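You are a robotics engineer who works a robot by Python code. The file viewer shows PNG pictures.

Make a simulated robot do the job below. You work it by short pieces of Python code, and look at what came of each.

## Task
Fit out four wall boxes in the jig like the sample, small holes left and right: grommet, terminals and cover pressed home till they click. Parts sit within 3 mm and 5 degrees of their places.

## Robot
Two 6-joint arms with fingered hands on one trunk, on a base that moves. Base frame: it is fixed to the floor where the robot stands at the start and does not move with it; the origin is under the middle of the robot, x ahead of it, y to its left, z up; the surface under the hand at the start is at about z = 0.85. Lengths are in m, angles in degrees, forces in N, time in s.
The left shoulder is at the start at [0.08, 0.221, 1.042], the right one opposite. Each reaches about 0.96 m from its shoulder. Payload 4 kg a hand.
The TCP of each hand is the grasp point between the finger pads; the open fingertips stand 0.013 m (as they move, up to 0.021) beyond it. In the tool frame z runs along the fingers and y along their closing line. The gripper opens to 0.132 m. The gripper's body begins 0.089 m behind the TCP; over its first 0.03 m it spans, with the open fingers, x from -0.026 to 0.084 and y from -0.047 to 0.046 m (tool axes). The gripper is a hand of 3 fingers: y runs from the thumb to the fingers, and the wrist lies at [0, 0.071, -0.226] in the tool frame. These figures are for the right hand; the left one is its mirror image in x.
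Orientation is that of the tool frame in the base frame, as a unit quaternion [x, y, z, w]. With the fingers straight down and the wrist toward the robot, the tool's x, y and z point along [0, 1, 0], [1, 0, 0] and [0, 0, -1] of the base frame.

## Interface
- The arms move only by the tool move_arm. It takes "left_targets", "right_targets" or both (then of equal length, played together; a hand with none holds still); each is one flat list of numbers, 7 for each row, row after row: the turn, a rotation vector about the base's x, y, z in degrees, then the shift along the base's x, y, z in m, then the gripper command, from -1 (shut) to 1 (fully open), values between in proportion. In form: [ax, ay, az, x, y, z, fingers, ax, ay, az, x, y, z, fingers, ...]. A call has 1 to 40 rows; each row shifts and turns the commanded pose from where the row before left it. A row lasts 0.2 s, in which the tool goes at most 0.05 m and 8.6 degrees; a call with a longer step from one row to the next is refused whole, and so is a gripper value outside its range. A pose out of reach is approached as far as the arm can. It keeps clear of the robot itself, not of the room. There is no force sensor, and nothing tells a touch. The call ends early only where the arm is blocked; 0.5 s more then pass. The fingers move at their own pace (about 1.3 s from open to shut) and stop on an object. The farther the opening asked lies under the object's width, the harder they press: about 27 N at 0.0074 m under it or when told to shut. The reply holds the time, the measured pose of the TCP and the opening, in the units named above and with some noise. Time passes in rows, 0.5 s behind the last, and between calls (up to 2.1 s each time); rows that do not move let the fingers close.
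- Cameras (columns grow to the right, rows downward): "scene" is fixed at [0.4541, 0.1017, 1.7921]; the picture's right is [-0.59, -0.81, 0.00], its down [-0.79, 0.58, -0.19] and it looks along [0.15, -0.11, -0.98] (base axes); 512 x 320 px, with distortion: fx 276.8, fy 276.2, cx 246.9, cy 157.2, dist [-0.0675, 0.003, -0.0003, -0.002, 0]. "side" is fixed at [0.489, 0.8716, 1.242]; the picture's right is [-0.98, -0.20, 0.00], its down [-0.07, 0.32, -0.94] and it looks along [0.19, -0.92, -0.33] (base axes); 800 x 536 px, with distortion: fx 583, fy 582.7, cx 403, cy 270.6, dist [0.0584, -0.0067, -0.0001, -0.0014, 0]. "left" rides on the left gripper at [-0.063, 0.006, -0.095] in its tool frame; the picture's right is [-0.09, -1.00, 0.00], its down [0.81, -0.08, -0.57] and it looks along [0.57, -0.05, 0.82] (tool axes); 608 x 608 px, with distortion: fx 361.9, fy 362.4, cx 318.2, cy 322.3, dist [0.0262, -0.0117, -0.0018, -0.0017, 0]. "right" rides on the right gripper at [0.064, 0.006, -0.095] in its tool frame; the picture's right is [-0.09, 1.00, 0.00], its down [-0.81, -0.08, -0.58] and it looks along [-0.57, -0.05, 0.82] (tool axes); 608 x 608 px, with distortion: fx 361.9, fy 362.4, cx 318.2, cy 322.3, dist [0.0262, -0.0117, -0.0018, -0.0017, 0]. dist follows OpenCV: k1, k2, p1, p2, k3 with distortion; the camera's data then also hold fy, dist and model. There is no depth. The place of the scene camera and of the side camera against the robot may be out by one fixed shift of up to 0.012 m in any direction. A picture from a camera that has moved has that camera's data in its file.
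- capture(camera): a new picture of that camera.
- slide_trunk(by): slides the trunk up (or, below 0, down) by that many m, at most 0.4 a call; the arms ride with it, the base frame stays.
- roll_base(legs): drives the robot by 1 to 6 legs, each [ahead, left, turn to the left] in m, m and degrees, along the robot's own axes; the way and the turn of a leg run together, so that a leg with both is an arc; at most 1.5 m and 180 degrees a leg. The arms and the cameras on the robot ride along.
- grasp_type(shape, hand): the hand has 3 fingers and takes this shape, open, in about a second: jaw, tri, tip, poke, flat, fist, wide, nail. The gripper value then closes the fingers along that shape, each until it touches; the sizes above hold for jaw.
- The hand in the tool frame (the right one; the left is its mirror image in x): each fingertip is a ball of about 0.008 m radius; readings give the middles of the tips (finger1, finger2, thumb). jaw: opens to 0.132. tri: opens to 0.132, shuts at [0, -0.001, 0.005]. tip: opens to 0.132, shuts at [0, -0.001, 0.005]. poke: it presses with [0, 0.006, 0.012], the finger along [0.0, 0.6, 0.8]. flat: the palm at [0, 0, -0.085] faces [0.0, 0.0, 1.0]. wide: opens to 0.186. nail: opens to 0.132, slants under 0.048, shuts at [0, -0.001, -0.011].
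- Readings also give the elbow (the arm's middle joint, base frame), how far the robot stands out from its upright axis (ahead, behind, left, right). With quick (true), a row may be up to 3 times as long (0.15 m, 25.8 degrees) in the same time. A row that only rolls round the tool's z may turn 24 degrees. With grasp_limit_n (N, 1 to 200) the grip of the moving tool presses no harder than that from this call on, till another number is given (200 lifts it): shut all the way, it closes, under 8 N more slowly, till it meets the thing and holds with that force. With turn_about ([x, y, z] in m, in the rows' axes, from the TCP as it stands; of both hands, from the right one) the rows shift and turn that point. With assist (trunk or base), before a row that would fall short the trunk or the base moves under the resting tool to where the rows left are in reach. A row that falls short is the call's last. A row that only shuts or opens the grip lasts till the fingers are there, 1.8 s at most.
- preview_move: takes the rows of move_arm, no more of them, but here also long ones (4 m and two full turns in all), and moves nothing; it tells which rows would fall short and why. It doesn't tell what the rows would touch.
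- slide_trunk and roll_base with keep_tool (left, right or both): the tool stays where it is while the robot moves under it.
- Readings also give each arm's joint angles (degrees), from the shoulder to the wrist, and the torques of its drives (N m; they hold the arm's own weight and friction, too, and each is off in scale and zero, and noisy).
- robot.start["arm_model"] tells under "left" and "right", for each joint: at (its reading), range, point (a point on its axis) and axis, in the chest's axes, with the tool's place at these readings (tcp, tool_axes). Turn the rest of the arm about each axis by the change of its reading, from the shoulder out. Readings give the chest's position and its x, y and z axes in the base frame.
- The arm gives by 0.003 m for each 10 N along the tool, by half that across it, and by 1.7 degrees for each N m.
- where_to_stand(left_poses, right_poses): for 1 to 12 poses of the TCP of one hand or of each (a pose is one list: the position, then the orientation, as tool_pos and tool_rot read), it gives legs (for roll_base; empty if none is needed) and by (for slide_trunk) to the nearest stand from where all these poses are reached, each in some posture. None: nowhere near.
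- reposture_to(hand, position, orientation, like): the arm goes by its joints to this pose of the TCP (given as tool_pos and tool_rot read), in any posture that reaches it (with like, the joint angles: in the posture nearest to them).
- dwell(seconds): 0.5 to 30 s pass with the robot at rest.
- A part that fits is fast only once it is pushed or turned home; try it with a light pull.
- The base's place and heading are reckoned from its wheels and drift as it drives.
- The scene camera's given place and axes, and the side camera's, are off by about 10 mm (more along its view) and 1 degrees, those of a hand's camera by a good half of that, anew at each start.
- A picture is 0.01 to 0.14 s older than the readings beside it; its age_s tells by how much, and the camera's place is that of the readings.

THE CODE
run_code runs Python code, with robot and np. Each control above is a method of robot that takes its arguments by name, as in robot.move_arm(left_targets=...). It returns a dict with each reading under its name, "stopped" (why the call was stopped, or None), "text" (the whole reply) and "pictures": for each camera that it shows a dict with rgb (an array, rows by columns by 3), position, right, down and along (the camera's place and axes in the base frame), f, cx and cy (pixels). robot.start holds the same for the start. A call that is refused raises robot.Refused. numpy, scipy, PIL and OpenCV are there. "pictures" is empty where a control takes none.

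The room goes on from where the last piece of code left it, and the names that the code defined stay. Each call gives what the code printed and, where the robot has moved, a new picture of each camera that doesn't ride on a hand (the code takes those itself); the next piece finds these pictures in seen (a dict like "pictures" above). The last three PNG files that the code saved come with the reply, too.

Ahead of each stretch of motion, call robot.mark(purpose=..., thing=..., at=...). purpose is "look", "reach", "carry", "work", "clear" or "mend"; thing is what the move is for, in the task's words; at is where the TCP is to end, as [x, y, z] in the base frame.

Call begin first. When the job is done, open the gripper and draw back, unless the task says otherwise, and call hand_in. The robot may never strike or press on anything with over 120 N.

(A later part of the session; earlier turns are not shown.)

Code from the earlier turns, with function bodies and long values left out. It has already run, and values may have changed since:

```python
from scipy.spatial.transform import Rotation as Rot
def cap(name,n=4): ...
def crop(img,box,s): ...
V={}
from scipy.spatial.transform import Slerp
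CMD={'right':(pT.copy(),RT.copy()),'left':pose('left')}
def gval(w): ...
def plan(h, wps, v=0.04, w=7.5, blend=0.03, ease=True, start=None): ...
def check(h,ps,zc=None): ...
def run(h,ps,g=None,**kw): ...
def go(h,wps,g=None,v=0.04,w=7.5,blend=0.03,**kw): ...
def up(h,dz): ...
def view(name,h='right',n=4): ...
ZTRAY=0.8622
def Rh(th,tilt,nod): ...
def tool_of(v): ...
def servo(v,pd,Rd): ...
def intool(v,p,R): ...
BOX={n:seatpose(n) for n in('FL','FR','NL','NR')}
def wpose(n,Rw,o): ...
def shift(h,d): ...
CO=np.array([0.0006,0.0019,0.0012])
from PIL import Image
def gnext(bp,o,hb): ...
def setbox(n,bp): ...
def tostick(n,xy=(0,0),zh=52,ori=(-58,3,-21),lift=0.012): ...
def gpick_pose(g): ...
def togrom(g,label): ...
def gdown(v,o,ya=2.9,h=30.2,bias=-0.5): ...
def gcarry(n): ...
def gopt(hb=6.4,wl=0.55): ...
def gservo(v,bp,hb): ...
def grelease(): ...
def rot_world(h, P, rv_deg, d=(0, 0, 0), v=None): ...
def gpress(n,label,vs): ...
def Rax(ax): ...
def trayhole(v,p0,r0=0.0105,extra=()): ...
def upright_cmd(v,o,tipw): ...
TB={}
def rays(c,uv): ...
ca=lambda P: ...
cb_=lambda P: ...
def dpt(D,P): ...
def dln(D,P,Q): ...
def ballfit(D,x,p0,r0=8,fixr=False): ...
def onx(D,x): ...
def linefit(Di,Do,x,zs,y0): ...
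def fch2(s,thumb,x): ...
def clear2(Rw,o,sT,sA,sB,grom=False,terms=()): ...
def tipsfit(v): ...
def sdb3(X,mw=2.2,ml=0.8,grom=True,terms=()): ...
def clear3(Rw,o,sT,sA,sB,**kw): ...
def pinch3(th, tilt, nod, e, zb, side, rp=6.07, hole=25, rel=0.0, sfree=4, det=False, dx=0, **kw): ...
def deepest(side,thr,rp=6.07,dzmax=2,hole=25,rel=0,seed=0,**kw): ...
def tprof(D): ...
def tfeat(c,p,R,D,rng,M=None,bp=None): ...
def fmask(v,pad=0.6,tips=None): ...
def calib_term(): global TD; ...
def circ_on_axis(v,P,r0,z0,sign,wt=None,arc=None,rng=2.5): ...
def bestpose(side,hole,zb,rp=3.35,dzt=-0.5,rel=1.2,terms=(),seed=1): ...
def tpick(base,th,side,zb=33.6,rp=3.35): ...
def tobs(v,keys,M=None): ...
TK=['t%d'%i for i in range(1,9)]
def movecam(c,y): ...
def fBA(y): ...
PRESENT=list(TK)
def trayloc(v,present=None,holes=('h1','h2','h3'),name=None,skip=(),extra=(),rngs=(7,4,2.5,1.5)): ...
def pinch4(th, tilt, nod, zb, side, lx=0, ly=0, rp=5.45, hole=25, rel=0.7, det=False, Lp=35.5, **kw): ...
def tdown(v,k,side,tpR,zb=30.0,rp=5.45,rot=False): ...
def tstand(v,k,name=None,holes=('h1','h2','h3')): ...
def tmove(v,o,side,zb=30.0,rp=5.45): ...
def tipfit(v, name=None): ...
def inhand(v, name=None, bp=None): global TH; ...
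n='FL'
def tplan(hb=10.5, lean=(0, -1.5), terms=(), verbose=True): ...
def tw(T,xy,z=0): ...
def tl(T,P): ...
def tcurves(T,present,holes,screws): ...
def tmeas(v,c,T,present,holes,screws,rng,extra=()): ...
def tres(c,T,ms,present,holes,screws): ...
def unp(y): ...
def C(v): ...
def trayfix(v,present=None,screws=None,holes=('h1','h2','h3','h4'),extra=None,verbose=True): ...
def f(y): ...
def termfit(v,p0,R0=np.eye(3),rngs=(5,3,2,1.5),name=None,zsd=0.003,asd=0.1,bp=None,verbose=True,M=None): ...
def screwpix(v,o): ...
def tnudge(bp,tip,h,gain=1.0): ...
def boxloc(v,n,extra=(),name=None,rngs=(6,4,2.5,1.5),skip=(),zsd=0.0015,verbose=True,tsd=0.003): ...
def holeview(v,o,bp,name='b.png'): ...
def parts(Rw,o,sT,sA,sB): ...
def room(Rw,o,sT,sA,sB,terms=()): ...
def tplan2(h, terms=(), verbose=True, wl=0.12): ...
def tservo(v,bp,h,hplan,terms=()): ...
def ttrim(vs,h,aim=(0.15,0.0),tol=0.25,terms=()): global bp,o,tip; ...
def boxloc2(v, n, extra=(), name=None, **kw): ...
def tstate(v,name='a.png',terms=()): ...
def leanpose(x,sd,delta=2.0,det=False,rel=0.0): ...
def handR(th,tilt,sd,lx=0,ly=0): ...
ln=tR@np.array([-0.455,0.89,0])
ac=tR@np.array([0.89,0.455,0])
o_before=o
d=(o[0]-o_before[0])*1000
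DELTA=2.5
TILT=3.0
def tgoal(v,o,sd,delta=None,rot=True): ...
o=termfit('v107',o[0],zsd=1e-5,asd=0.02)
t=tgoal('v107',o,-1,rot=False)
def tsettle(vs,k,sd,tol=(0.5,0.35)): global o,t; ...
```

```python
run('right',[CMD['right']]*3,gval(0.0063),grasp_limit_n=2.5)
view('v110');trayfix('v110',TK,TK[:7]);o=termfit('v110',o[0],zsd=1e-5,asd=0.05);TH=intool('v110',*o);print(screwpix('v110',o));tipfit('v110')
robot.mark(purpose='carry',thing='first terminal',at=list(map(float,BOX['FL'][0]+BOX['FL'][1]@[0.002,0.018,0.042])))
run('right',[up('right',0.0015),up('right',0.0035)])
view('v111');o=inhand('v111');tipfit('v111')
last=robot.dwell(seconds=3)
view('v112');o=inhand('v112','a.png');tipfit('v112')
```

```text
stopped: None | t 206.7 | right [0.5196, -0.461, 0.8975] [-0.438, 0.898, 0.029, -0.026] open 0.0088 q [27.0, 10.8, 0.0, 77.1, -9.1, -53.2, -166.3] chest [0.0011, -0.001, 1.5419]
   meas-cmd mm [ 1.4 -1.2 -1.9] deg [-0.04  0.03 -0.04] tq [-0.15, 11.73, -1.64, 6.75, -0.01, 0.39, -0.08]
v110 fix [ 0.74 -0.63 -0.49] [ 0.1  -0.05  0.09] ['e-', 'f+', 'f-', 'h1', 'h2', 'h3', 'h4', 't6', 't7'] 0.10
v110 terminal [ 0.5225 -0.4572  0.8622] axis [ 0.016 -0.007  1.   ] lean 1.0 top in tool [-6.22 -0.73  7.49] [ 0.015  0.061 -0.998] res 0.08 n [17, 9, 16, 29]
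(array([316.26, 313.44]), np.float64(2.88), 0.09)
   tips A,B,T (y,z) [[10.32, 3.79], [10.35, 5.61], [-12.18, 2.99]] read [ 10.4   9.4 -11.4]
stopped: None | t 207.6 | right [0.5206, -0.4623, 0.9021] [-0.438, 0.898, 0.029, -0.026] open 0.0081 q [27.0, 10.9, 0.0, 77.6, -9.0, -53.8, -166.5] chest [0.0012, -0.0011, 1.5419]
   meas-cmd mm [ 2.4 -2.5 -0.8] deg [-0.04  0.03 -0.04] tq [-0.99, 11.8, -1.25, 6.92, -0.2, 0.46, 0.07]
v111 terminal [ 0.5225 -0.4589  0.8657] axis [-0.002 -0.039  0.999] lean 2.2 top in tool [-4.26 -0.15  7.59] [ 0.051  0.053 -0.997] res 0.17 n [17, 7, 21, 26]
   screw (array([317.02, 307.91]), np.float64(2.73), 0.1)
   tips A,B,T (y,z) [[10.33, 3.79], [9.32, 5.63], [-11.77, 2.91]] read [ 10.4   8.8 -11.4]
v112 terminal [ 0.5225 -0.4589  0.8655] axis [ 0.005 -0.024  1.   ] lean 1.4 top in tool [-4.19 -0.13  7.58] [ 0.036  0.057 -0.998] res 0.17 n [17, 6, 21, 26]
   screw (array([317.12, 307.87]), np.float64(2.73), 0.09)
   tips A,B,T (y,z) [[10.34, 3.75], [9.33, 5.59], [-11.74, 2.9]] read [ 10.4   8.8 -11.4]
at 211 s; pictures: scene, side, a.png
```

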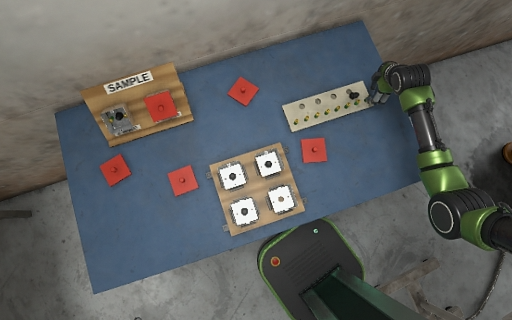

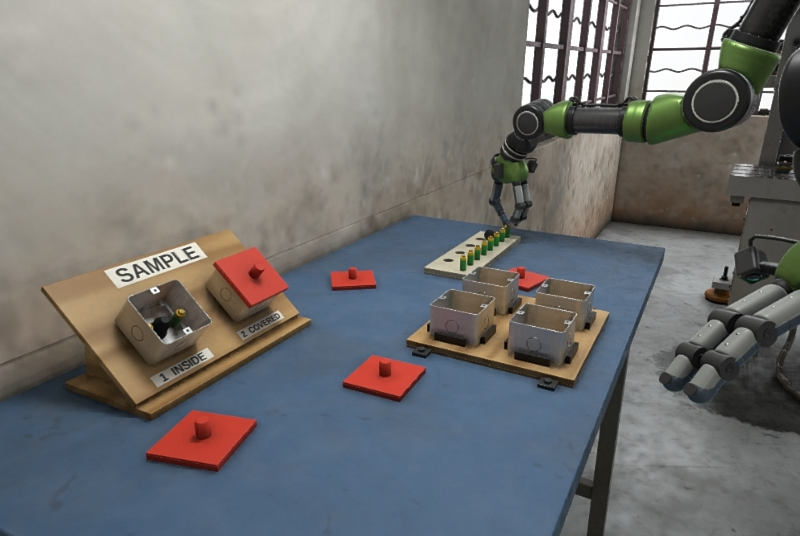

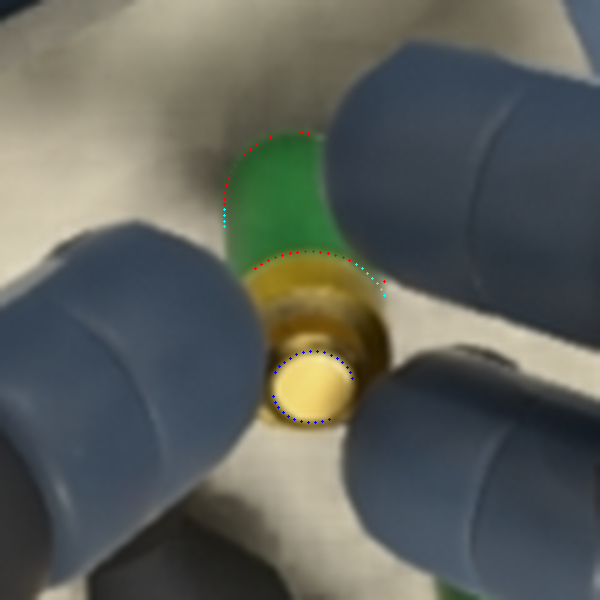

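```python
TT=np.array([0,-12.0,3.4]);ZF=5.5
def handR(th,tilt,sd,lx=0,ly=0):
    ax=np.array([np.tan(np.radians(lx)),np.tan(np.radians(ly)),1]);ax/=np.linalg.norm(ax);rv=np.cross([0,0,1],ax);Q=Rot.from_rotvec(rv/max(np.linalg.norm(rv),1e-9)*np.arccos(ax[2])).as_matrix()
    A=np.array([12*sd,11.5,ZF]);d=(A-TT)/np.linalg.norm(A-TT);R0=Rh(th,0,0);u=R0@d;R1=Rot.from_rotvec(np.cross(u,np.r_[u[:2],0]/np.linalg.norm(u[:2]))).as_matrix()@R0
    return Q@Rot.from_rotvec(np.radians(tilt)*(R1@d)).as_matrix()@R1,ax,TT+(A-TT)*0.52
DELTA=1.7
def tgoal(v,o,sd,delta=None,rot=True):
    tp,tR=tool_of(v);th=np.degrees(np.arctan2(-tR[1,1],-tR[0,1]));R,_,P=handR(th,TILT*-sd,sd);P=P+[0,-0.1,0]
    if not rot: R=tR
    top=o[0]+o[1][:,2]*0.027;pd=top+[0,0,(delta or DELTA)/1000]-R@P/1000
    print('   move',((pd-tp)*1000).round(2),'top in tool',(tR.T@(top-tp)*1000).round(2),'want',(R.T@(top-pd)*1000).round(2));return servo(v,pd,R)
trayfix('v112',TK,TK[:7]);o=termfit('v112',TB['t8'],zsd=1e-5,asd=0.05);t=tgoal('v112',(o[0],np.eye(3)),-1)
robot.mark(purpose='mend',thing='first terminal',at=list(map(float,t[0])))
run('right',[CMD['right']]+plan('right',[t],v=0.003,w=2),gval(0.0155))
view('v113');trayfix('v113',TK,TK[:7]);o=termfit('v113',o[0],zsd=1e-5,asd=0.02);t=tgoal('v113',o,-1,rot=False)
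tsettle(['v114','v115'],'t8',-1)
```

```text
v112 fix [-0.63  0.38  0.03] [0.11 0.07 0.05] ['e-', 'f+', 'f-', 'h1', 'h2', 'h3', 'h4', 't6', 't7'] 0.10
v112 terminal [ 0.5226 -0.4571  0.8622] axis [ 0.017 -0.011  1.   ] lean 1.1 top in tool [-6.19 -0.42 10.95] [ 0.017  0.057 -0.998] res 0.14 n [17, 8, 20, 28]
   move [-0.51  0.07 -4.83] top in tool [-6.14  0.12 10.99] want [-6.26 -0.04  6.18]
stopped: None | t 212.1 | right [0.5194, -0.4615, 0.8966] [-0.438, 0.898, 0.037, -0.026] open 0.0157 q [27.4, 11.3, 0.0, 76.4, -8.2, -53.5, -166.9] chest [0.0013, -0.0012, 1.5419]
   meas-cmd mm [ 1.7 -1.8 -1.5] deg [-0.18 -0.05  0.13] tq [0.08, 12.43, -0.94, 7.02, 0.03, 0.51, -0.09]
v113 fix [ 0.56 -0.54  0.22] [ 0.06 -0.06  0.09] ['e-', 'f+', 'f-', 'h1', 'h2', 'h3', 'h4', 't5', 't6', 't7'] 0.15
v113 terminal [ 0.5228 -0.4572  0.8622] axis [-0.004 -0.001  1.   ] lean 0.3 top in tool [-6.79 -0.08  6.08] [ 0.013  0.091 -0.996] res 0.12 n [28, 47, 25, 36]
   move [0.37 0.38 0.09] top in tool [-6.79 -0.08  6.08] want [-6.26 -0.03  6.19]
stopped: None | t 212.7 | right [0.5204, -0.4596, 0.898] [-0.439, 0.897, 0.037, -0.025] open 0.0157 q [27.2, 11.3, 0.0, 76.4, -8.3, -53.5, -166.7] chest [0.0012, -0.0011, 1.5419]
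   meas-cmd mm [ 2.3 -0.3 -0.2] deg [-0.12 -0.15  0.28] tq [-0.49, 12.29, -0.67, 7.19, -0.13, 0.34, 0.01]
v114 fix [-1.2  -0.28 -1.31] [0.14 0.01 0.06] ['e-', 'f+', 'f-', 'h1', 'h2', 'h3', 'h4', 't5', 't6', 't7'] 0.13
v114 terminal [ 0.5228 -0.4572  0.8622] axis [-0.006 -0.002  1.   ] lean 0.3 top in tool [-5.82 -0.21  6.12] [ 0.015  0.092 -0.996] res 0.11 n [28, 46, 24, 36]
   move [-0.12 -0.46  0.05] top in tool [-5.82 -0.21  6.12] want [-6.26 -0.03  6.19]
at 213 s; pictures: scene, side
```

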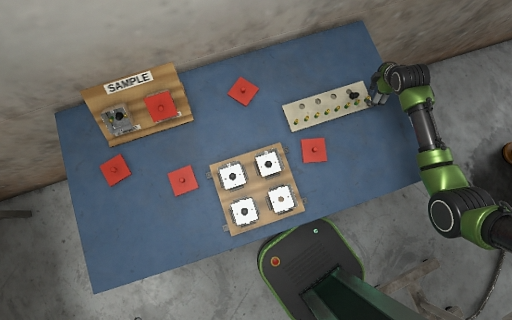

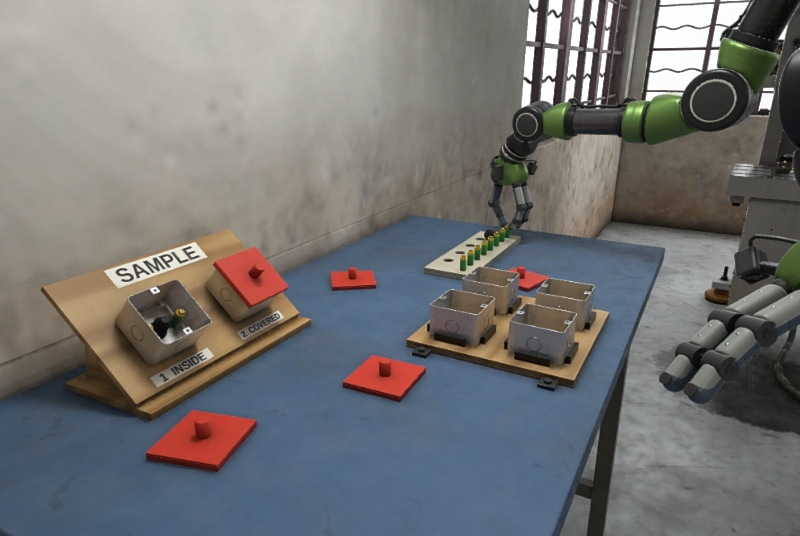

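```python
import inspect
robot.mark(purpose='reach',thing='terminal',at=list(map(float,CMD['right'][0])))
run('right',[CMD['right']]*3,gval(0.0063),grasp_limit_n=2.5)
v='v115';view(v);others=[x for x in PRESENT if x!='t8'];trayfix(v,PRESENT,others)
o=termfit(v,o[0],zsd=1e-5,asd=0.05,name='a.png');TH=intool(v,*o);print(screwpix(v,o));tipfit(v,'b.png')
Image.fromarray(np.clip(V[v]['rgb'],0,255).astype(np.uint8)).save('c.png')
```

```text
stopped: None | t 214.4 | right [0.5205, -0.4594, 0.898] [-0.439, 0.897, 0.038, -0.024] open 0.009 q [27.2, 11.3, 0.0, 76.4, -8.3, -53.5, -166.7] chest [0.0012, -0.0011, 1.5419]
   meas-cmd mm [ 2.4 -0.1 -0.2] deg [ 0.03 -0.21  0.27] tq [-0.21, 11.68, -1.09, 7.09, -0.11, 0.42, -0.02]
v115 fix [-1.01 -0.37 -1.17] [0.15 0.09 0.06] ['e-', 'f+', 'f-', 'h1', 'h2', 'h3', 'h4', 't6', 't7'] 0.11
v115 terminal [ 0.5225 -0.457   0.8622] axis [-0.024  0.03   0.999] lean 2.2 top in tool [-5.92  1.07  6.46] [ 0.002  0.126 -0.992] res 0.07 n [16, 4, 15, 33]
(array([321.85, 313.99]), np.float64(2.87), 0.08)
   tips A,B,T (y,z) [[9.32, 3.34], [12.56, 5.06], [-11.52, 3.24]] read [  9.8  12.  -10.4]
at 214 s; pictures: scene, side, a.png, b.png, c.png
```

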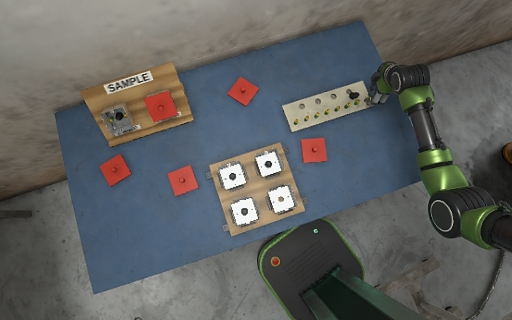

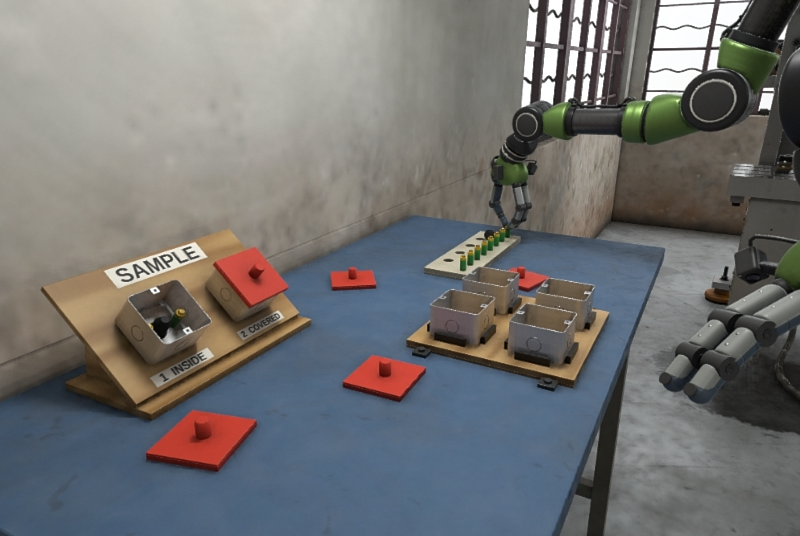

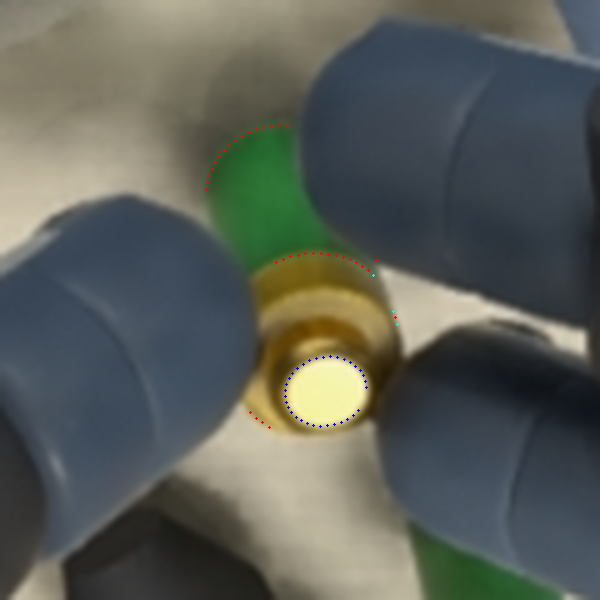

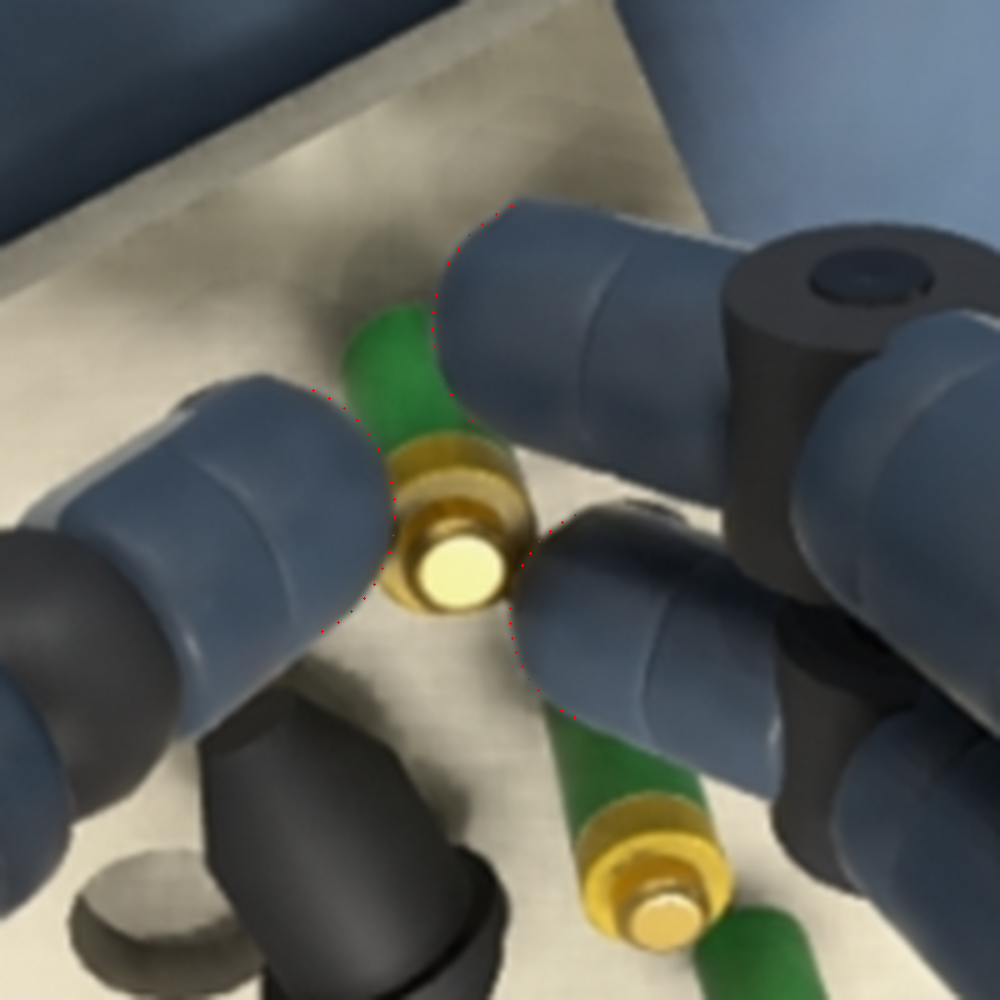

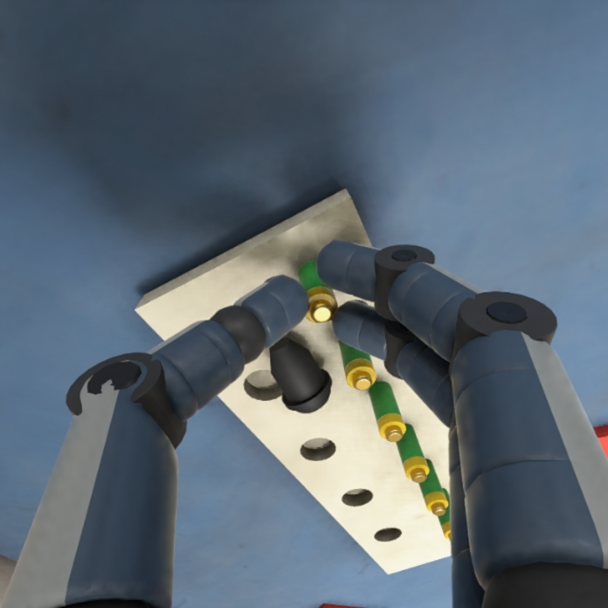

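```python
t=up('right',0.003)
robot.mark(purpose='carry',thing='terminal',at=list(map(float,t[0])))
run('right',[t,t])
v='v116';view(v);trayfix(v,PRESENT,others);o=inhand(v,'a.png');tipfit(v)
```

```text
stopped: None | t 215.2 | right [0.519, -0.4605, 0.9012] [-0.438, 0.898, 0.038, -0.024] open 0.008 q [27.3, 11.2, 0.0, 77.1, -8.2, -54.1, -166.9] chest [0.0012, -0.0011, 1.5419]
   meas-cmd mm [ 0.9 -1.2  0. ] deg [ 0.02 -0.2   0.12] tq [-0.61, 12.04, -1.02, 7.18, -0.12, 0.37, 0.02]
v116 fix [ 0.34 -0.4  -1.05] [ 0.12 -0.16  0.  ] ['e-', 'f+', 'f-', 'h1', 'h2', 'h3', 'h4', 't5', 't6', 't7'] 0.12
v116 terminal [ 0.5222 -0.4572  0.8652] axis [-0.045  0.022  0.999] lean 2.9 top in tool [-5.82  1.29  6.5 ] [ 0.02   0.138 -0.99 ] res 0.06 n [12, 3, 10, 36]
   screw (array([322.48, 313.5 ]), np.float64(2.89), 0.06)
   tips A,B,T (y,z) [[8.75, 3.54], [12.61, 5.0], [-11.4, 3.3]] read [  8.2  12.8 -10.4]
at 215 s; pictures: scene, side, a.png
```

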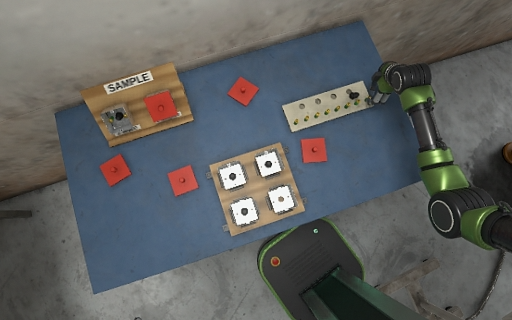

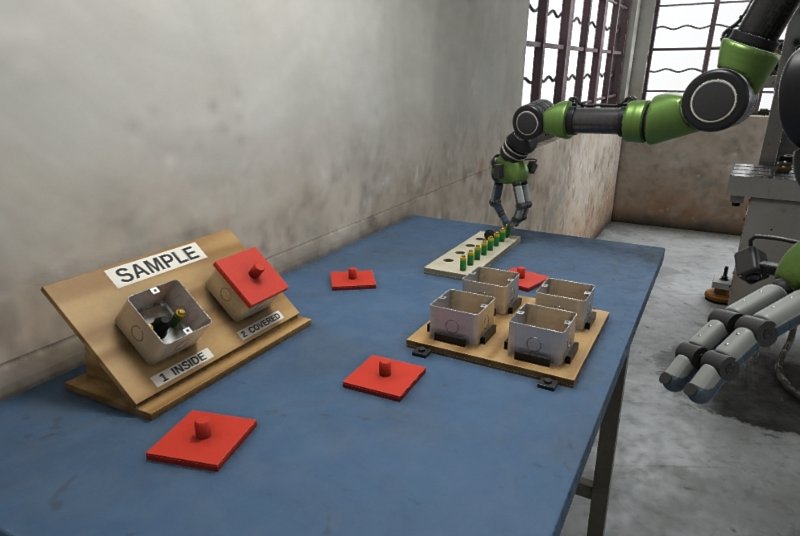

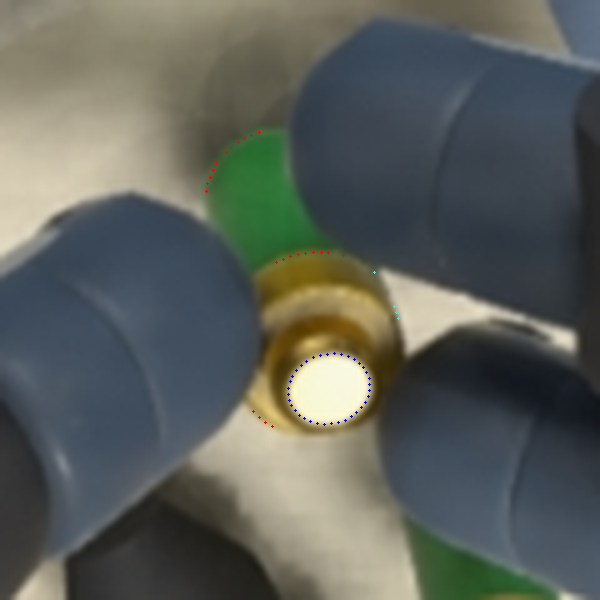

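```python
last=robot.dwell(seconds=1.5)
v='v117';view(v);trayfix(v,PRESENT,others);o=inhand(v,'a.png');tipfit(v)
for h_ in (1.0,2.0,3.0,4.0): tplan2(h_)
```

```text
v117 fix [ 0.4  -0.41 -1.01] [ 0.13 -0.12 -0.  ] ['e-', 'f+', 'f-', 'h1', 'h2', 'h3', 'h4', 't5', 't6', 't7'] 0.11
v117 terminal [ 0.5222 -0.4571  0.8654] axis [-0.038  0.031  0.999] lean 2.8 top in tool [-5.79  1.33  6.5 ] [ 0.01   0.138 -0.99 ] res 0.07 n [13, 3, 9, 36]
   screw (array([322.61, 313.48]), np.float64(2.88), 0.08)
   tips A,B,T (y,z) [[8.74, 3.56], [12.64, 4.97], [-11.3, 3.39]] read [  8.2  12.8 -10.4]
   h 1.0 th, lean [19.8 -3.  -2.9] [ 2.  18.4 41.4] [[-1.2, 0.1, 0.0], [-1.7, 0.5, -0.4]]
   h 2.0 th, lean [19.5 -3.  -3. ] [ 2.  18.3 42.4] [[-0.7, 1.1, 0.7], [-1.1, 1.3, 0.3]]
   h 3.0 th, lean [19.2 -3.  -3. ] [ 1.9 18.3 43.4] [[-0.1, 2.1, 0.9], [-0.5, 2.0, 1.1]]
   h 4.0 th, lean [19.2 -3.  -3. ] [ 1.9 18.3 44.4] [[0.4, 3.1, 0.9], [0.0, 2.8, 1.2]]
at 217 s; pictures: scene, side, a.png
```

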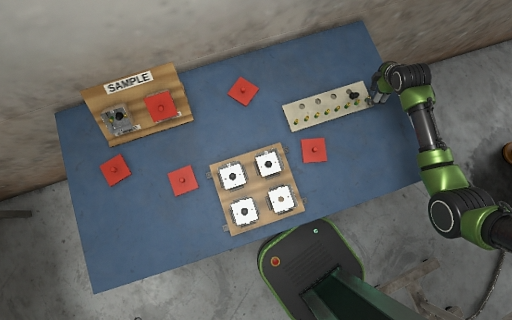

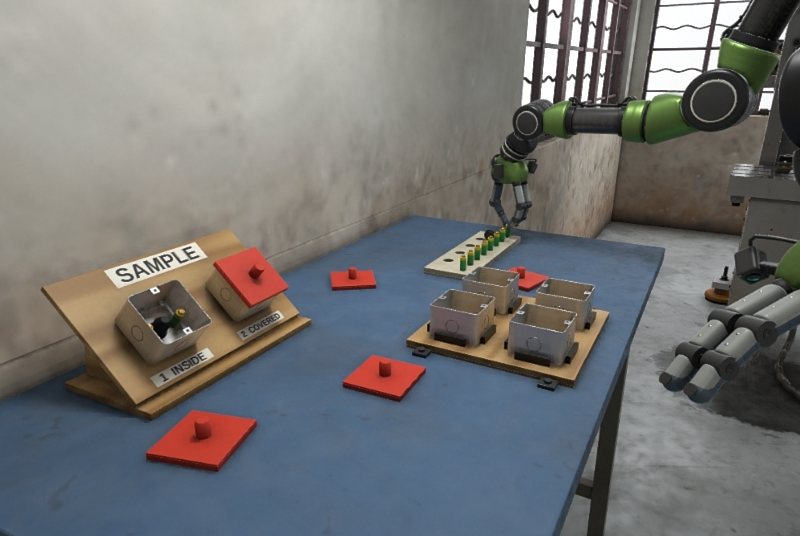

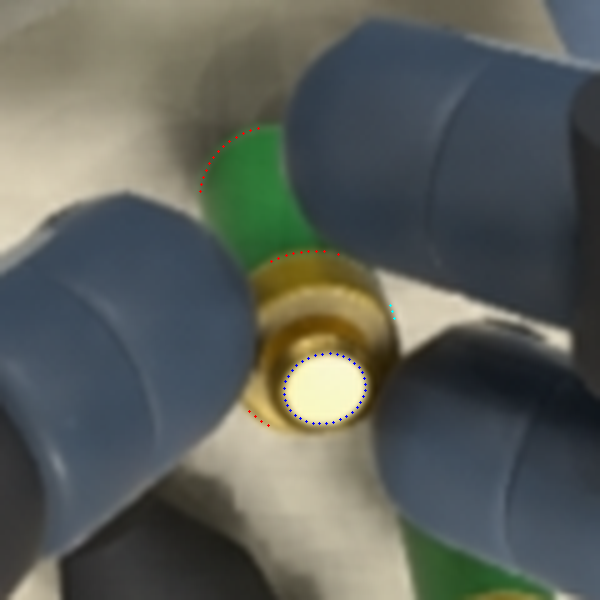

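```python
print(TB['t8'],o[0],tool_of('v117')[1].round(3),TT,ZF)
TH0=TH
d_=np.array([-12,23.9,1.2]);d_/=np.linalg.norm(d_);e_=np.cross(d_,[0,0,1]);e_/=np.linalg.norm(e_)
top0=TH0[0]+TH0[1][:,2]*0.027;cf=top0+d_*0.0061
for a1 in (0,2,4,6):
  for a2 in (-2,0,2):
    Q=Rot.from_rotvec(np.radians(-a1)*e_).as_matrix()@Rot.from_rotvec(np.radians(a2)*d_).as_matrix()
    TH=(cf+Q@(TH0[0]-cf),Q@TH0[1]);top=(TH[0]+TH[1][:,2]*0.027)*1000;a=TH[1][:,2]
    print(a1,a2,'axis',a.round(3),'dT %.1f dB %.1f'%((np.array([0,-11.3,3.7])-top)@a,(np.array([-12,12.6,5.0])-top)@a),end='');tplan2(1.5)
TH=TH0
```

```text
[ 0.5219 -0.4561  0.8622] [ 0.5222 -0.4571  0.8654] [[-0.613 -0.786 -0.077]
 [-0.79   0.611  0.046]
 [ 0.011  0.089 -0.996]] [  0.  -12.    3.4] 5.5
0 -2 axis [ 0.041  0.154 -0.987] dT 1.1 dB 3.0   h 1.5 th, lean [19. -3. -3.] [ 1.9 18.5 42.1] [[-1.3, 1.3, 0.5], [-1.7, 1.6, 0.2]]
0 0 axis [ 0.01   0.138 -0.99 ] dT 1.1 dB 3.0   h 1.5 th, lean [19.7 -3.  -3. ] [ 2.  18.3 41.9] [[-0.9, 0.6, 0.3], [-1.4, 1.0, -0.0]]
0 2 axis [-0.022  0.123 -0.992] dT 1.1 dB 3.0   h 1.5 th, lean [20.5 -3.  -3. ] [ 2.  18.2 41.8] [[-0.7, -0.1, 0.1], [-1.2, 0.2, -0.2]]
2 -2 axis [ 0.056  0.123 -0.991] dT 1.8 dB 2.7   h 1.5 th, lean [15.5 -3.  -1.7] [ 1.4 19.2 42.5] [[-0.4, 1.0, -0.7], [-0.7, 0.3, -0.7]]
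2 0 axis [ 0.025  0.107 -0.994] dT 1.8 dB 2.8   h 1.5 th, lean [16.4 -2.7 -1.5] [ 1.7 19.1 42.4] [[-0.3, 0.8, -0.6], [-0.7, 0.1, -0.7]]
2 2 axis [-0.006  0.092 -0.996] dT 1.8 dB 2.8   h 1.5 th, lean [17.1 -2.4 -1.2] [ 1.9 19.2 42.3] [[-0.3, 0.6, -0.6], [-0.7, -0.2, -0.7]]
4 -2 axis [ 0.072  0.092 -0.993] dT 2.5 dB 2.5   h 1.5 th, lean [15.9 -1.9 -1.9] [ 2.  19.1 42.8] [[-0.3, 1.4, -0.6], [-0.6, 0.7, -0.6]]
4 0 axis [ 0.041  0.076 -0.996] dT 2.5 dB 2.5   h 1.5 th, lean [16.6 -1.6 -1.5] [ 2.2 19.2 42.7] [[-0.2, 1.1, -0.6], [-0.6, 0.4, -0.6]]
4 2 axis [ 0.01   0.061 -0.998] dT 2.5 dB 2.6   h 1.5 th, lean [17.4 -1.4 -1.1] [ 2.4 19.3 42.6] [[-0.2, 0.9, -0.6], [-0.6, 0.1, -0.6]]
6 -2 axis [ 0.087  0.061 -0.994] dT 3.2 dB 2.3   h 1.5 th, lean [16.1 -0.8 -1.9] [ 2.6 19.2 43.1] [[-0.2, 1.7, -0.6], [-0.6, 1.0, -0.6]]
6 0 axis [ 0.056  0.045 -0.997] dT 3.2 dB 2.3   h 1.5 th, lean [17.1 -0.5 -1.6] [ 2.8 19.2 43. ] [[-0.2, 1.5, -0.4], [-0.5, 0.7, -0.5]]
6 2 axis [ 0.025  0.03  -0.999] dT 3.2 dB 2.3   h 1.5 th, lean [17.8 -0.3 -1.1] [ 3.  19.3 42.9] [[-0.2, 1.3, -0.5], [-0.5, 0.5, -0.5]]
at 217 s; pictures: none, as the robot has not moved
```

```python
t=shift('right',np.array([0.0017,-0.0007,0]))
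robot.mark(purpose='carry',thing='terminal',at=list(map(float,t[0])))
run('right',[t,t])
v='v118';view(v);trayfix(v,PRESENT,others);o=inhand(v,'a.png');tipfit(v)
```

```text
stopped: None | t 217.4 | right [0.5213, -0.4609, 0.9008] [-0.439, 0.897, 0.038, -0.024] open 0.0079 q [27.2, 11.5, 0.0, 76.7, -8.2, -54.0, -166.8] chest [0.0012, -0.0011, 1.5419]
   meas-cmd mm [ 1.5 -0.9 -0.4] deg [ 0.03 -0.21  0.27] tq [0.2, 13.04, -1.03, 6.74, 0.0, 0.52, -0.05]
v118 fix [ 0.58 -0.99 -0.24] [0.06 0.02 0.17] ['e-', 'f+', 'f-', 'h1', 'h2', 'h3', 'h4', 't6', 't7'] 0.10
v118 terminal [ 0.5222 -0.4573  0.8655] axis [0.017 0.007 1.   ] lean 1.0 top in tool [-5.63  1.28  6.47] [-0.005  0.08  -0.997] res 0.07 n [11, 2, 9, 32]
   screw (array([321.92, 313.36]), np.float64(2.86), 0.1)
   tips A,B,T (y,z) [[8.75, 3.65], [12.54, 5.01], [-11.38, 3.41]] read [  8.2  11.8 -10.4]
at 217 s; pictures: scene, side, a.png
```

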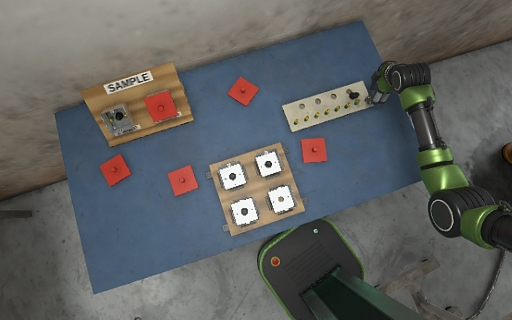

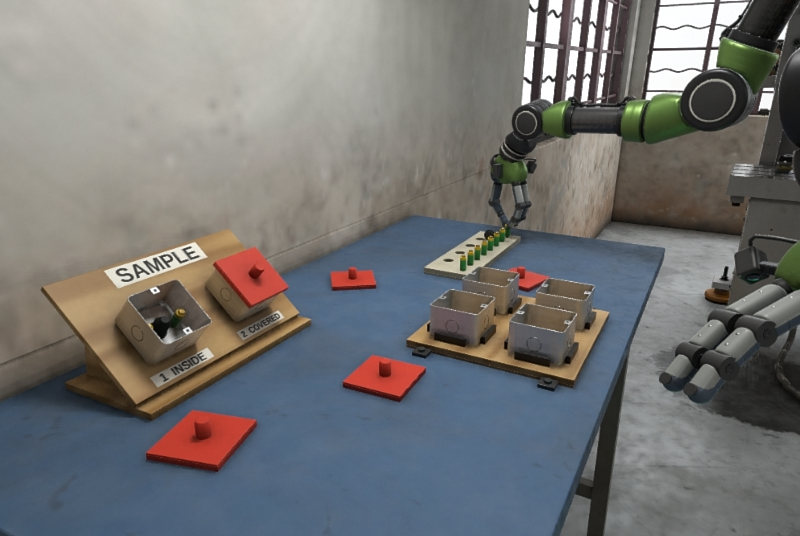

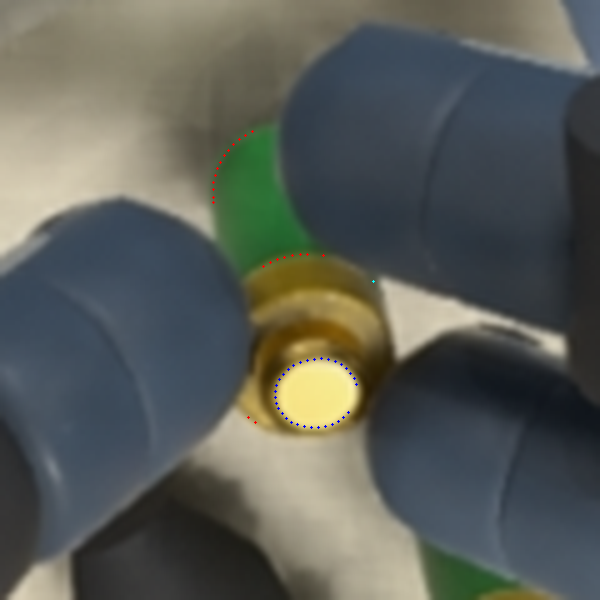

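```python
def tcarry(terms=(),h1=16,hplan=2.0):
    Rw,o_=tplan2(hplan,terms)
    a=wpose(n,Rw,o_+[0,0,62-hplan]);b=wpose(n,Rw,o_+[0,0,h1-hplan]);a=(a[0]+CO,a[1]);b=(b[0]+CO,b[1])
    p0=CMD['right'][0];u=up('right',0.012);mid=p0+(a[0]-p0)*0.12;mid[2]=a[0][2]+0.004
    sl=Slerp([0,1],Rot.from_matrix([u[1],a[1]]))
    ps=plan('right',[up('right',0.006)],v=0.003,ease=False)
    ps+=plan('right',[up('right',0.04),(mid,sl(0.15).as_matrix()),a],v=0.03,w=6,blend=0.015,start=ps[-1])
    return ps,a,b
ps,a,b=tcarry();print(len(ps),check('right',ps+[b]))
robot.mark(purpose='carry',thing='terminal',at=list(map(float,b[0])))
run('right',ps)
del_=PRESENT.remove('t8') if isinstance(PRESENT,list) else PRESENT.pop('t8')
v='v119';view(v);o,bp,tip=tstate(v);tipfit(v)
Image.fromarray(np.clip(V[v]['rgb'],0,255).astype(np.uint8)).save('c.png')
```

```text
h 2.0 th, lean [17.4 -2.  -1.4] [ 2.  19.1 42.5] [[-0.1, 0.7, -0.5], [-0.5, -0.0, -0.5]]
ik err 0.0000 min [ -36.    5.   57.  -25.  -68. -168.] max [  27.   27.   96.   -8.  -54. -135.]
24 6.192676168825326e-08
stopped: None | t 223.4 | right [0.5808, 0.0961, 0.9643] [0.711, -0.703, -0.022, 0.01] open 0.0068 q [-35.4, 25.2, 0.0, 67.4, -22.4, -61.7, -139.7] chest [0.0023, 0.0018, 1.5408]
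   meas-cmd mm [ 2.2 -2.3 -1.8] deg [-0.1   0.34  0.  ] tq [-0.16, 15.58, -1.39, 6.71, -0.16, 0.55, -0.02]
v119 terminal [0.5893 0.0126 0.9319] axis [-0.037 -0.012  0.999] lean 2.3 top in tool [82.25 -8.81  4.53] [-0.005  0.08  -0.997] res 0.00 n [0, 0, 0, 0]
   screw None
v119 FL box moved (box axes) [ 0.48 -2.12  0.87] yaw -0.06 tilt [-0.08  0.04] score 2160
   pin tip from hole [ 37.01 -80.63  61.42] lean [-1.7 -1.3] tcp [  2.8  19.3 102. ] room [39.  44.5 39.8] [38.9 43.8 39.9]
   tips A,B,T (y,z) [[11.13, 4.52], [11.2, 5.9], [-12.76, 3.98]] read [ 11.5  10.8 -11.8]
at 223 s; pictures: scene, side, a.png, c.png
```

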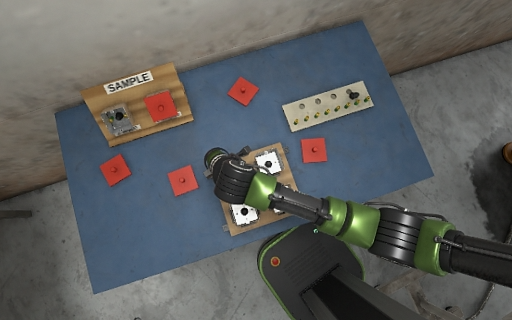

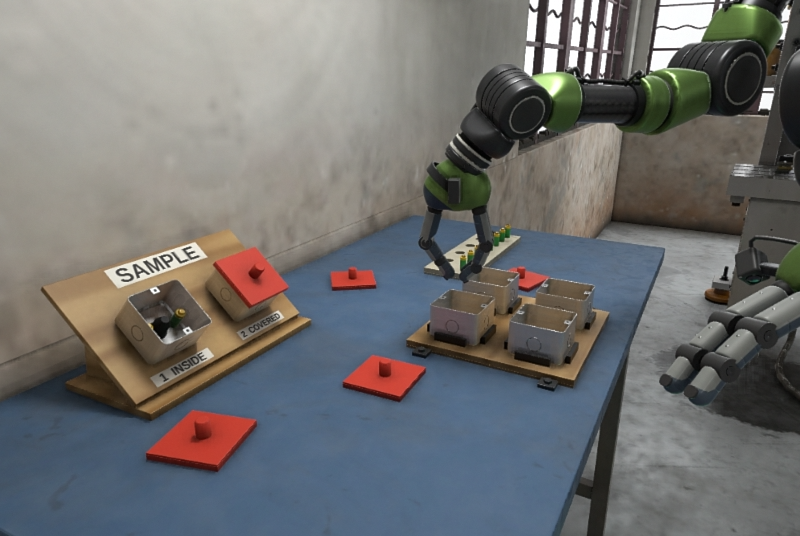

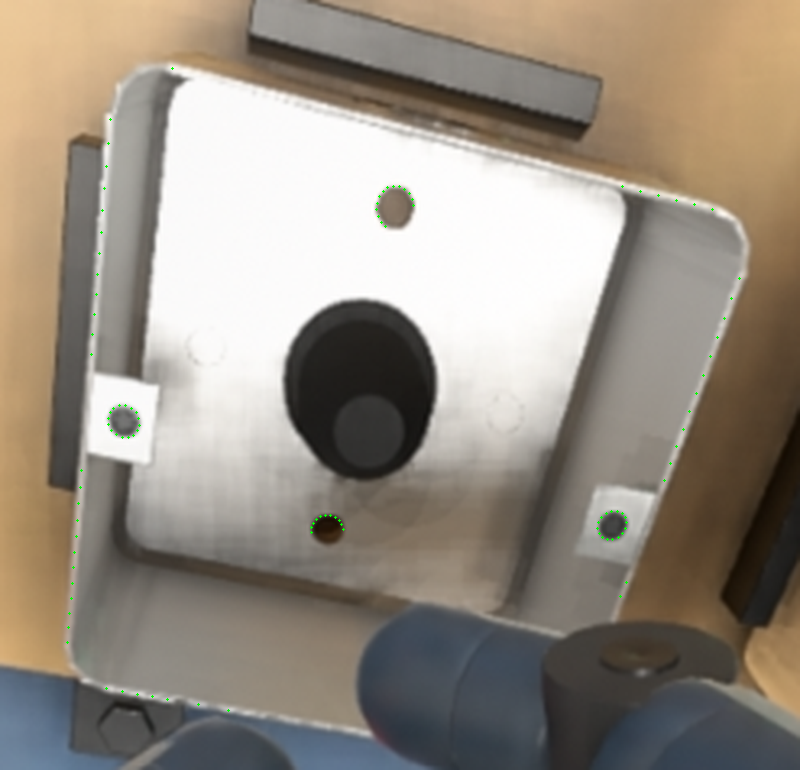

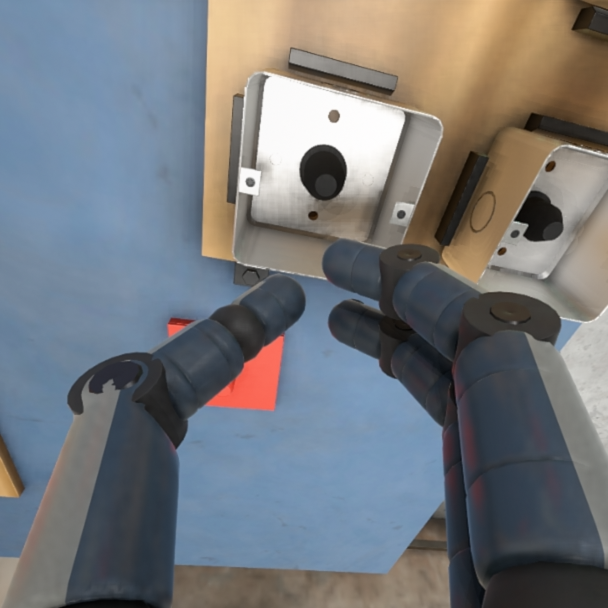

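```python
cs=cap('scene',4);cd=cap('side',4)
crop(cs['rgb'],(270,60,400,150),7).save('a.png');crop(cd['rgb'],(410,200,560,300),7).save('b.png')
print(PRESENT)
```

```text
['t1', 't2', 't3', 't4', 't5', 't6', 't7']
at 223 s; pictures: a.png, b.png
```

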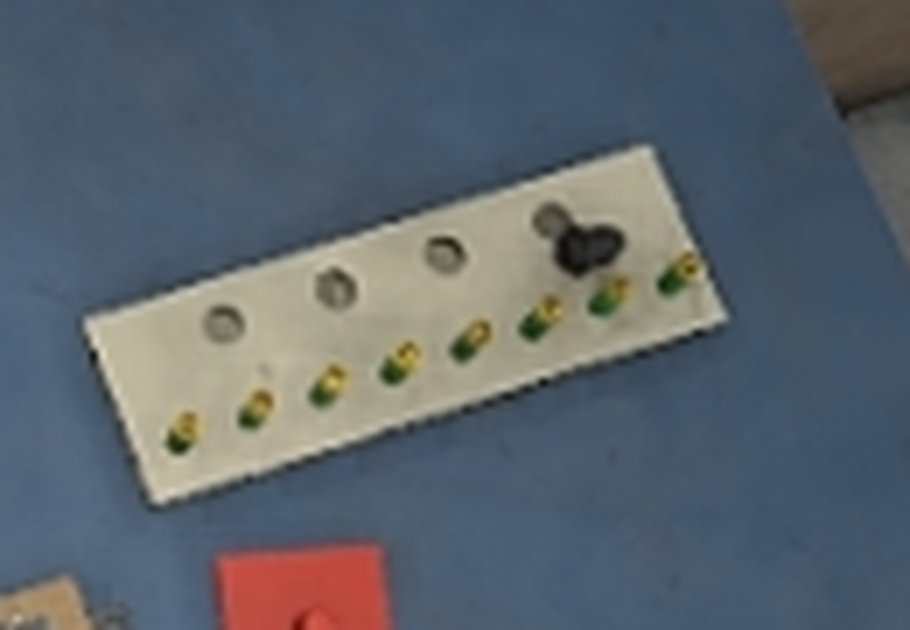

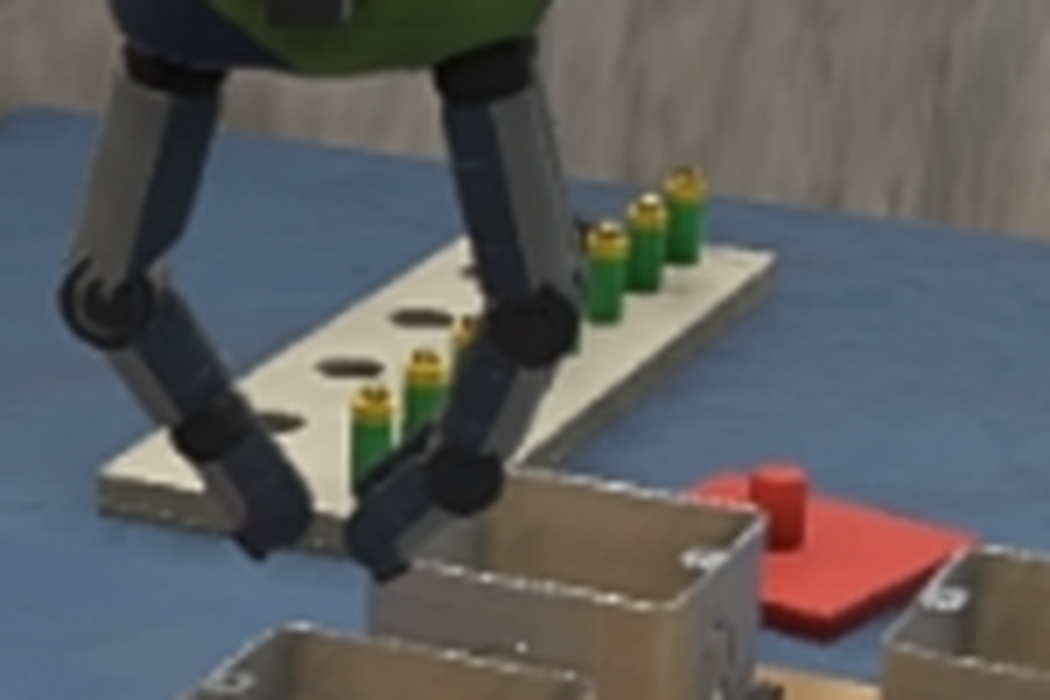

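```python
PRESENT.append('t8')
import linecache,re
ks=[k for k in linecache.cache if not k.startswith('/')]
print(len(ks),ks[:3],ks[-3:])
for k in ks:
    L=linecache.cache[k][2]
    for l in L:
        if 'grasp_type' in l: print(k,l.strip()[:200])
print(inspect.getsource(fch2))
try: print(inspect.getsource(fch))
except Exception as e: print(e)
```

```text
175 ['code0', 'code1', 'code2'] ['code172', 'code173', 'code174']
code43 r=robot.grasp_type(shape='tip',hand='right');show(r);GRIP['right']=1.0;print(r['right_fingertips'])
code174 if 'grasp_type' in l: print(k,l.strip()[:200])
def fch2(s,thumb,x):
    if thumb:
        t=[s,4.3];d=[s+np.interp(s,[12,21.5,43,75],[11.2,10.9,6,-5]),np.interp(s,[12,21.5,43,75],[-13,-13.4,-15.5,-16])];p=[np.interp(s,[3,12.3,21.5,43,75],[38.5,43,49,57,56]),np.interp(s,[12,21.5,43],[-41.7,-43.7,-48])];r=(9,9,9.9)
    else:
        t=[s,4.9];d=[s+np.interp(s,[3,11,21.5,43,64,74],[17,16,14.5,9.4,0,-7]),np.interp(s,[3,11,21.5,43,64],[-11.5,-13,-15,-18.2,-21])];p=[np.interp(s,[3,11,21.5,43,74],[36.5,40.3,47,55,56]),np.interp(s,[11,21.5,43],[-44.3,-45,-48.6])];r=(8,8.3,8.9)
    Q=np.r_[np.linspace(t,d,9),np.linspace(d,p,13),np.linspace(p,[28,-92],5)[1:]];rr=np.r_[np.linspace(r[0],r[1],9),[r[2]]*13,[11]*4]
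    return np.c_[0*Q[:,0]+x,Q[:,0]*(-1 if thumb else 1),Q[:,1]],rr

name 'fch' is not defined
at 223 s; pictures: none, as the robot has not moved
```

```python
for k,c in V.items():
    r=c.get('read',{}) if isinstance(c,dict) else {}
    ft=r.get('right_fingertips')
    print(k,np.round(np.array(ft)[:,1]*1000).astype(int).tolist() if ft is not None else None,end='; ')
```

```text
v1 [74, 74, -75]; v2 [64, 64, -66]; v3 [61, 60, -62]; v4 [44, 42, -43]; v5 [44, 42, -43]; S None; D None; v6 [44, 42, -43]; v7 [44, 42, -43]; v8 [60, 59, -61]; v9 [43, 43, -44]; v10 [43, 43, -44]; v11 [43, 43, -44]; v12 [53, 53, -55]; v13 [43, 43, -43]; v14 [43, 43, -43]; v15 [43, 43, -43]; v16 [54, 55, -56]; v17 [44, 44, -42]; v18 [44, 44, -42]; v19 [44, 44, -42]; v20 [74, 74, -74]; v21 [21, 23, -20]; v22 [23, 23, -24]; v23 [12, 11, -12]; v24 [11, 11, -12]; D2 None; v25 [9, 10, -12]; v26 [9, 10, -12]; v27 [9, 10, -10]; v28 [9, 9, -11]; v29 [9, 7, -9]; v30 [21, 21, -24]; v31 [74, 73, -75]; v32 [74, 73, -75]; v33 [74, 73, -75]; v34 [74, 73, -75]; v35 [74, 73, -75]; v36 [74, 73, -75]; v37 [74, 73, -75]; v38 [74, 73, -76]; v39 [74, 73, -76]; v40 [74, 73, -75]; v41 [74, 73, -74]; v42 [74, 73, -74]; v43 [74, 73, -75]; v44 [20, 20, -21]; v45 [20, 20, -21]; v46 [11, 9, -12]; v47 [11, 9, -12]; v48 [11, 9, -12]; v49 [11, 9, -12]; v50 [11, 9, -12]; v51 [11, 9, -12]; v52 [11, 9, -12]; v53 [11, 9, -12]; v54 [11, 9, -11]; v55 [16, 16, -17]; v56 [75, 74, -76]; v57 [74, 74, -74]; v58 [74, 74, -75]; v59 [20, 20, -20]; v60 [20, 20, -20]; v61 [10, 13, -9]; v62 [10, 13, -9]; v63 [10, 13, -9]; v64 [11, 12, -10]; v65 [11, 12, -9]; v66 [11, 12, -9]; v67 [16, 18, -18]; v68 [74, 74, -76]; v69 [74, 74, -76]; v70 [74, 74, -76]; v71 [19, 19, -20]; v72 [19, 19, -20]; v73 [9, 9, -12]; v74 [8, 8, -10]; v75 [4, 3, -4]; v76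 [4, 3, -4]; v77 [14, 14, -15]; v78 [14, 14, -15]; v79 [3, 6, -8]; v80 [14, 16, -16]; v81 [14, 16, -16]; v82 [12, 11, -11]; v83 [11, 11, -11]; v84 [11, 11, -13]; v85 [17, 16, -18]; v86 [17, 16, -18]; v87 [11, 12, -12]; v88 [11, 12, -12]; v89 [11, 12, -12]; v90 [11, 12, -12]; v91 [11, 12, -12]; v92 [11, 12, -12]; v93 [11, 12, -12]; v94 [11, 12, -12]; v95 [11, 11, -12]; v96 [10, 11, -12]; v97 [11, 10, -12]; v98 [11, 13, -14]; v99 [11, 12, -14]; v100 [11, 12, -14]; v101 [10, 12, -12]; v102 [10, 12, -12]; v103 [10, 12, -12]; v104 [10, 12, -12]; v105 [10, 14, -13]; v106 [14, 15, -16]; v107 [16, 16, -18]; v108 [16, 16, -18]; v109 [16, 16, -18]; v110 [10, 9, -11]; v111 [10, 9, -11]; v112 [10, 9, -11]; v113 [16, 15, -16]; v114 [16, 15, -16]; v115 [10, 12, -10]; v116 [8, 13, -10]; v117 [8, 13, -10]; v118 [8, 12, -10]; v119 [12, 11, -12];
at 223 s; pictures: none, as the robot has not moved
```

```python
im=Image.new('RGB',(1216,1216))
for i,k in enumerate(['v1','v20','v12','v22']):
    im.paste(Image.fromarray(np.clip(V[k]['rgb'],0,255).astype(np.uint8)),((i%2)*608,(i//2)*608))
im.save('a.png')
for k in ('v1','v20','v4','v22','v119'): print(k,V[k]['read']['right_fingertips'])
print(last.keys())
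crop(cd['rgb'],(400,150,520,300),7).save('b.png')
```

```text
v1 [[0.0114, 0.0743, 0.0048], [-0.012, 0.0738, 0.0049], [-0.0003, -0.0747, 0.0038]]
v20 [[0.0118, 0.0738, 0.0053], [-0.0122, 0.074, 0.0059], [-0.0005, -0.0745, 0.0037]]
v4 [[0.0121, 0.0435, 0.0054], [-0.0122, 0.0422, 0.0039], [-0.0001, -0.0429, 0.0039]]
v22 [[0.0129, 0.0227, 0.0046], [-0.0114, 0.023, 0.005], [-0.0003, -0.0243, 0.0038]]
v119 [[0.0114, 0.0115, 0.0043], [-0.0118, 0.0108, 0.0049], [0.0006, -0.0118, 0.0041]]
dict_keys(['stopped', 'text', 'clock', 'left_tool_pos', 'left_tool_rot', 'left_opening', 'left_shape', 'left_fingertips', 'left_joint angles', 'left_joint torques', 'left_elbow', 'right_tool_pos', 'right_tool_rot', 'right_opening', 'right_shape', 'right_fingertips', 'right_joint angles', 'right_joint torques', 'right_elbow', "right joints allow a turn about the tool's z of", 'trunk travel left (down, up)', 'robot x, y, heading', 'stands out', 'chest position', 'chest axes'])
at 223 s; pictures: a.png, b.png
```

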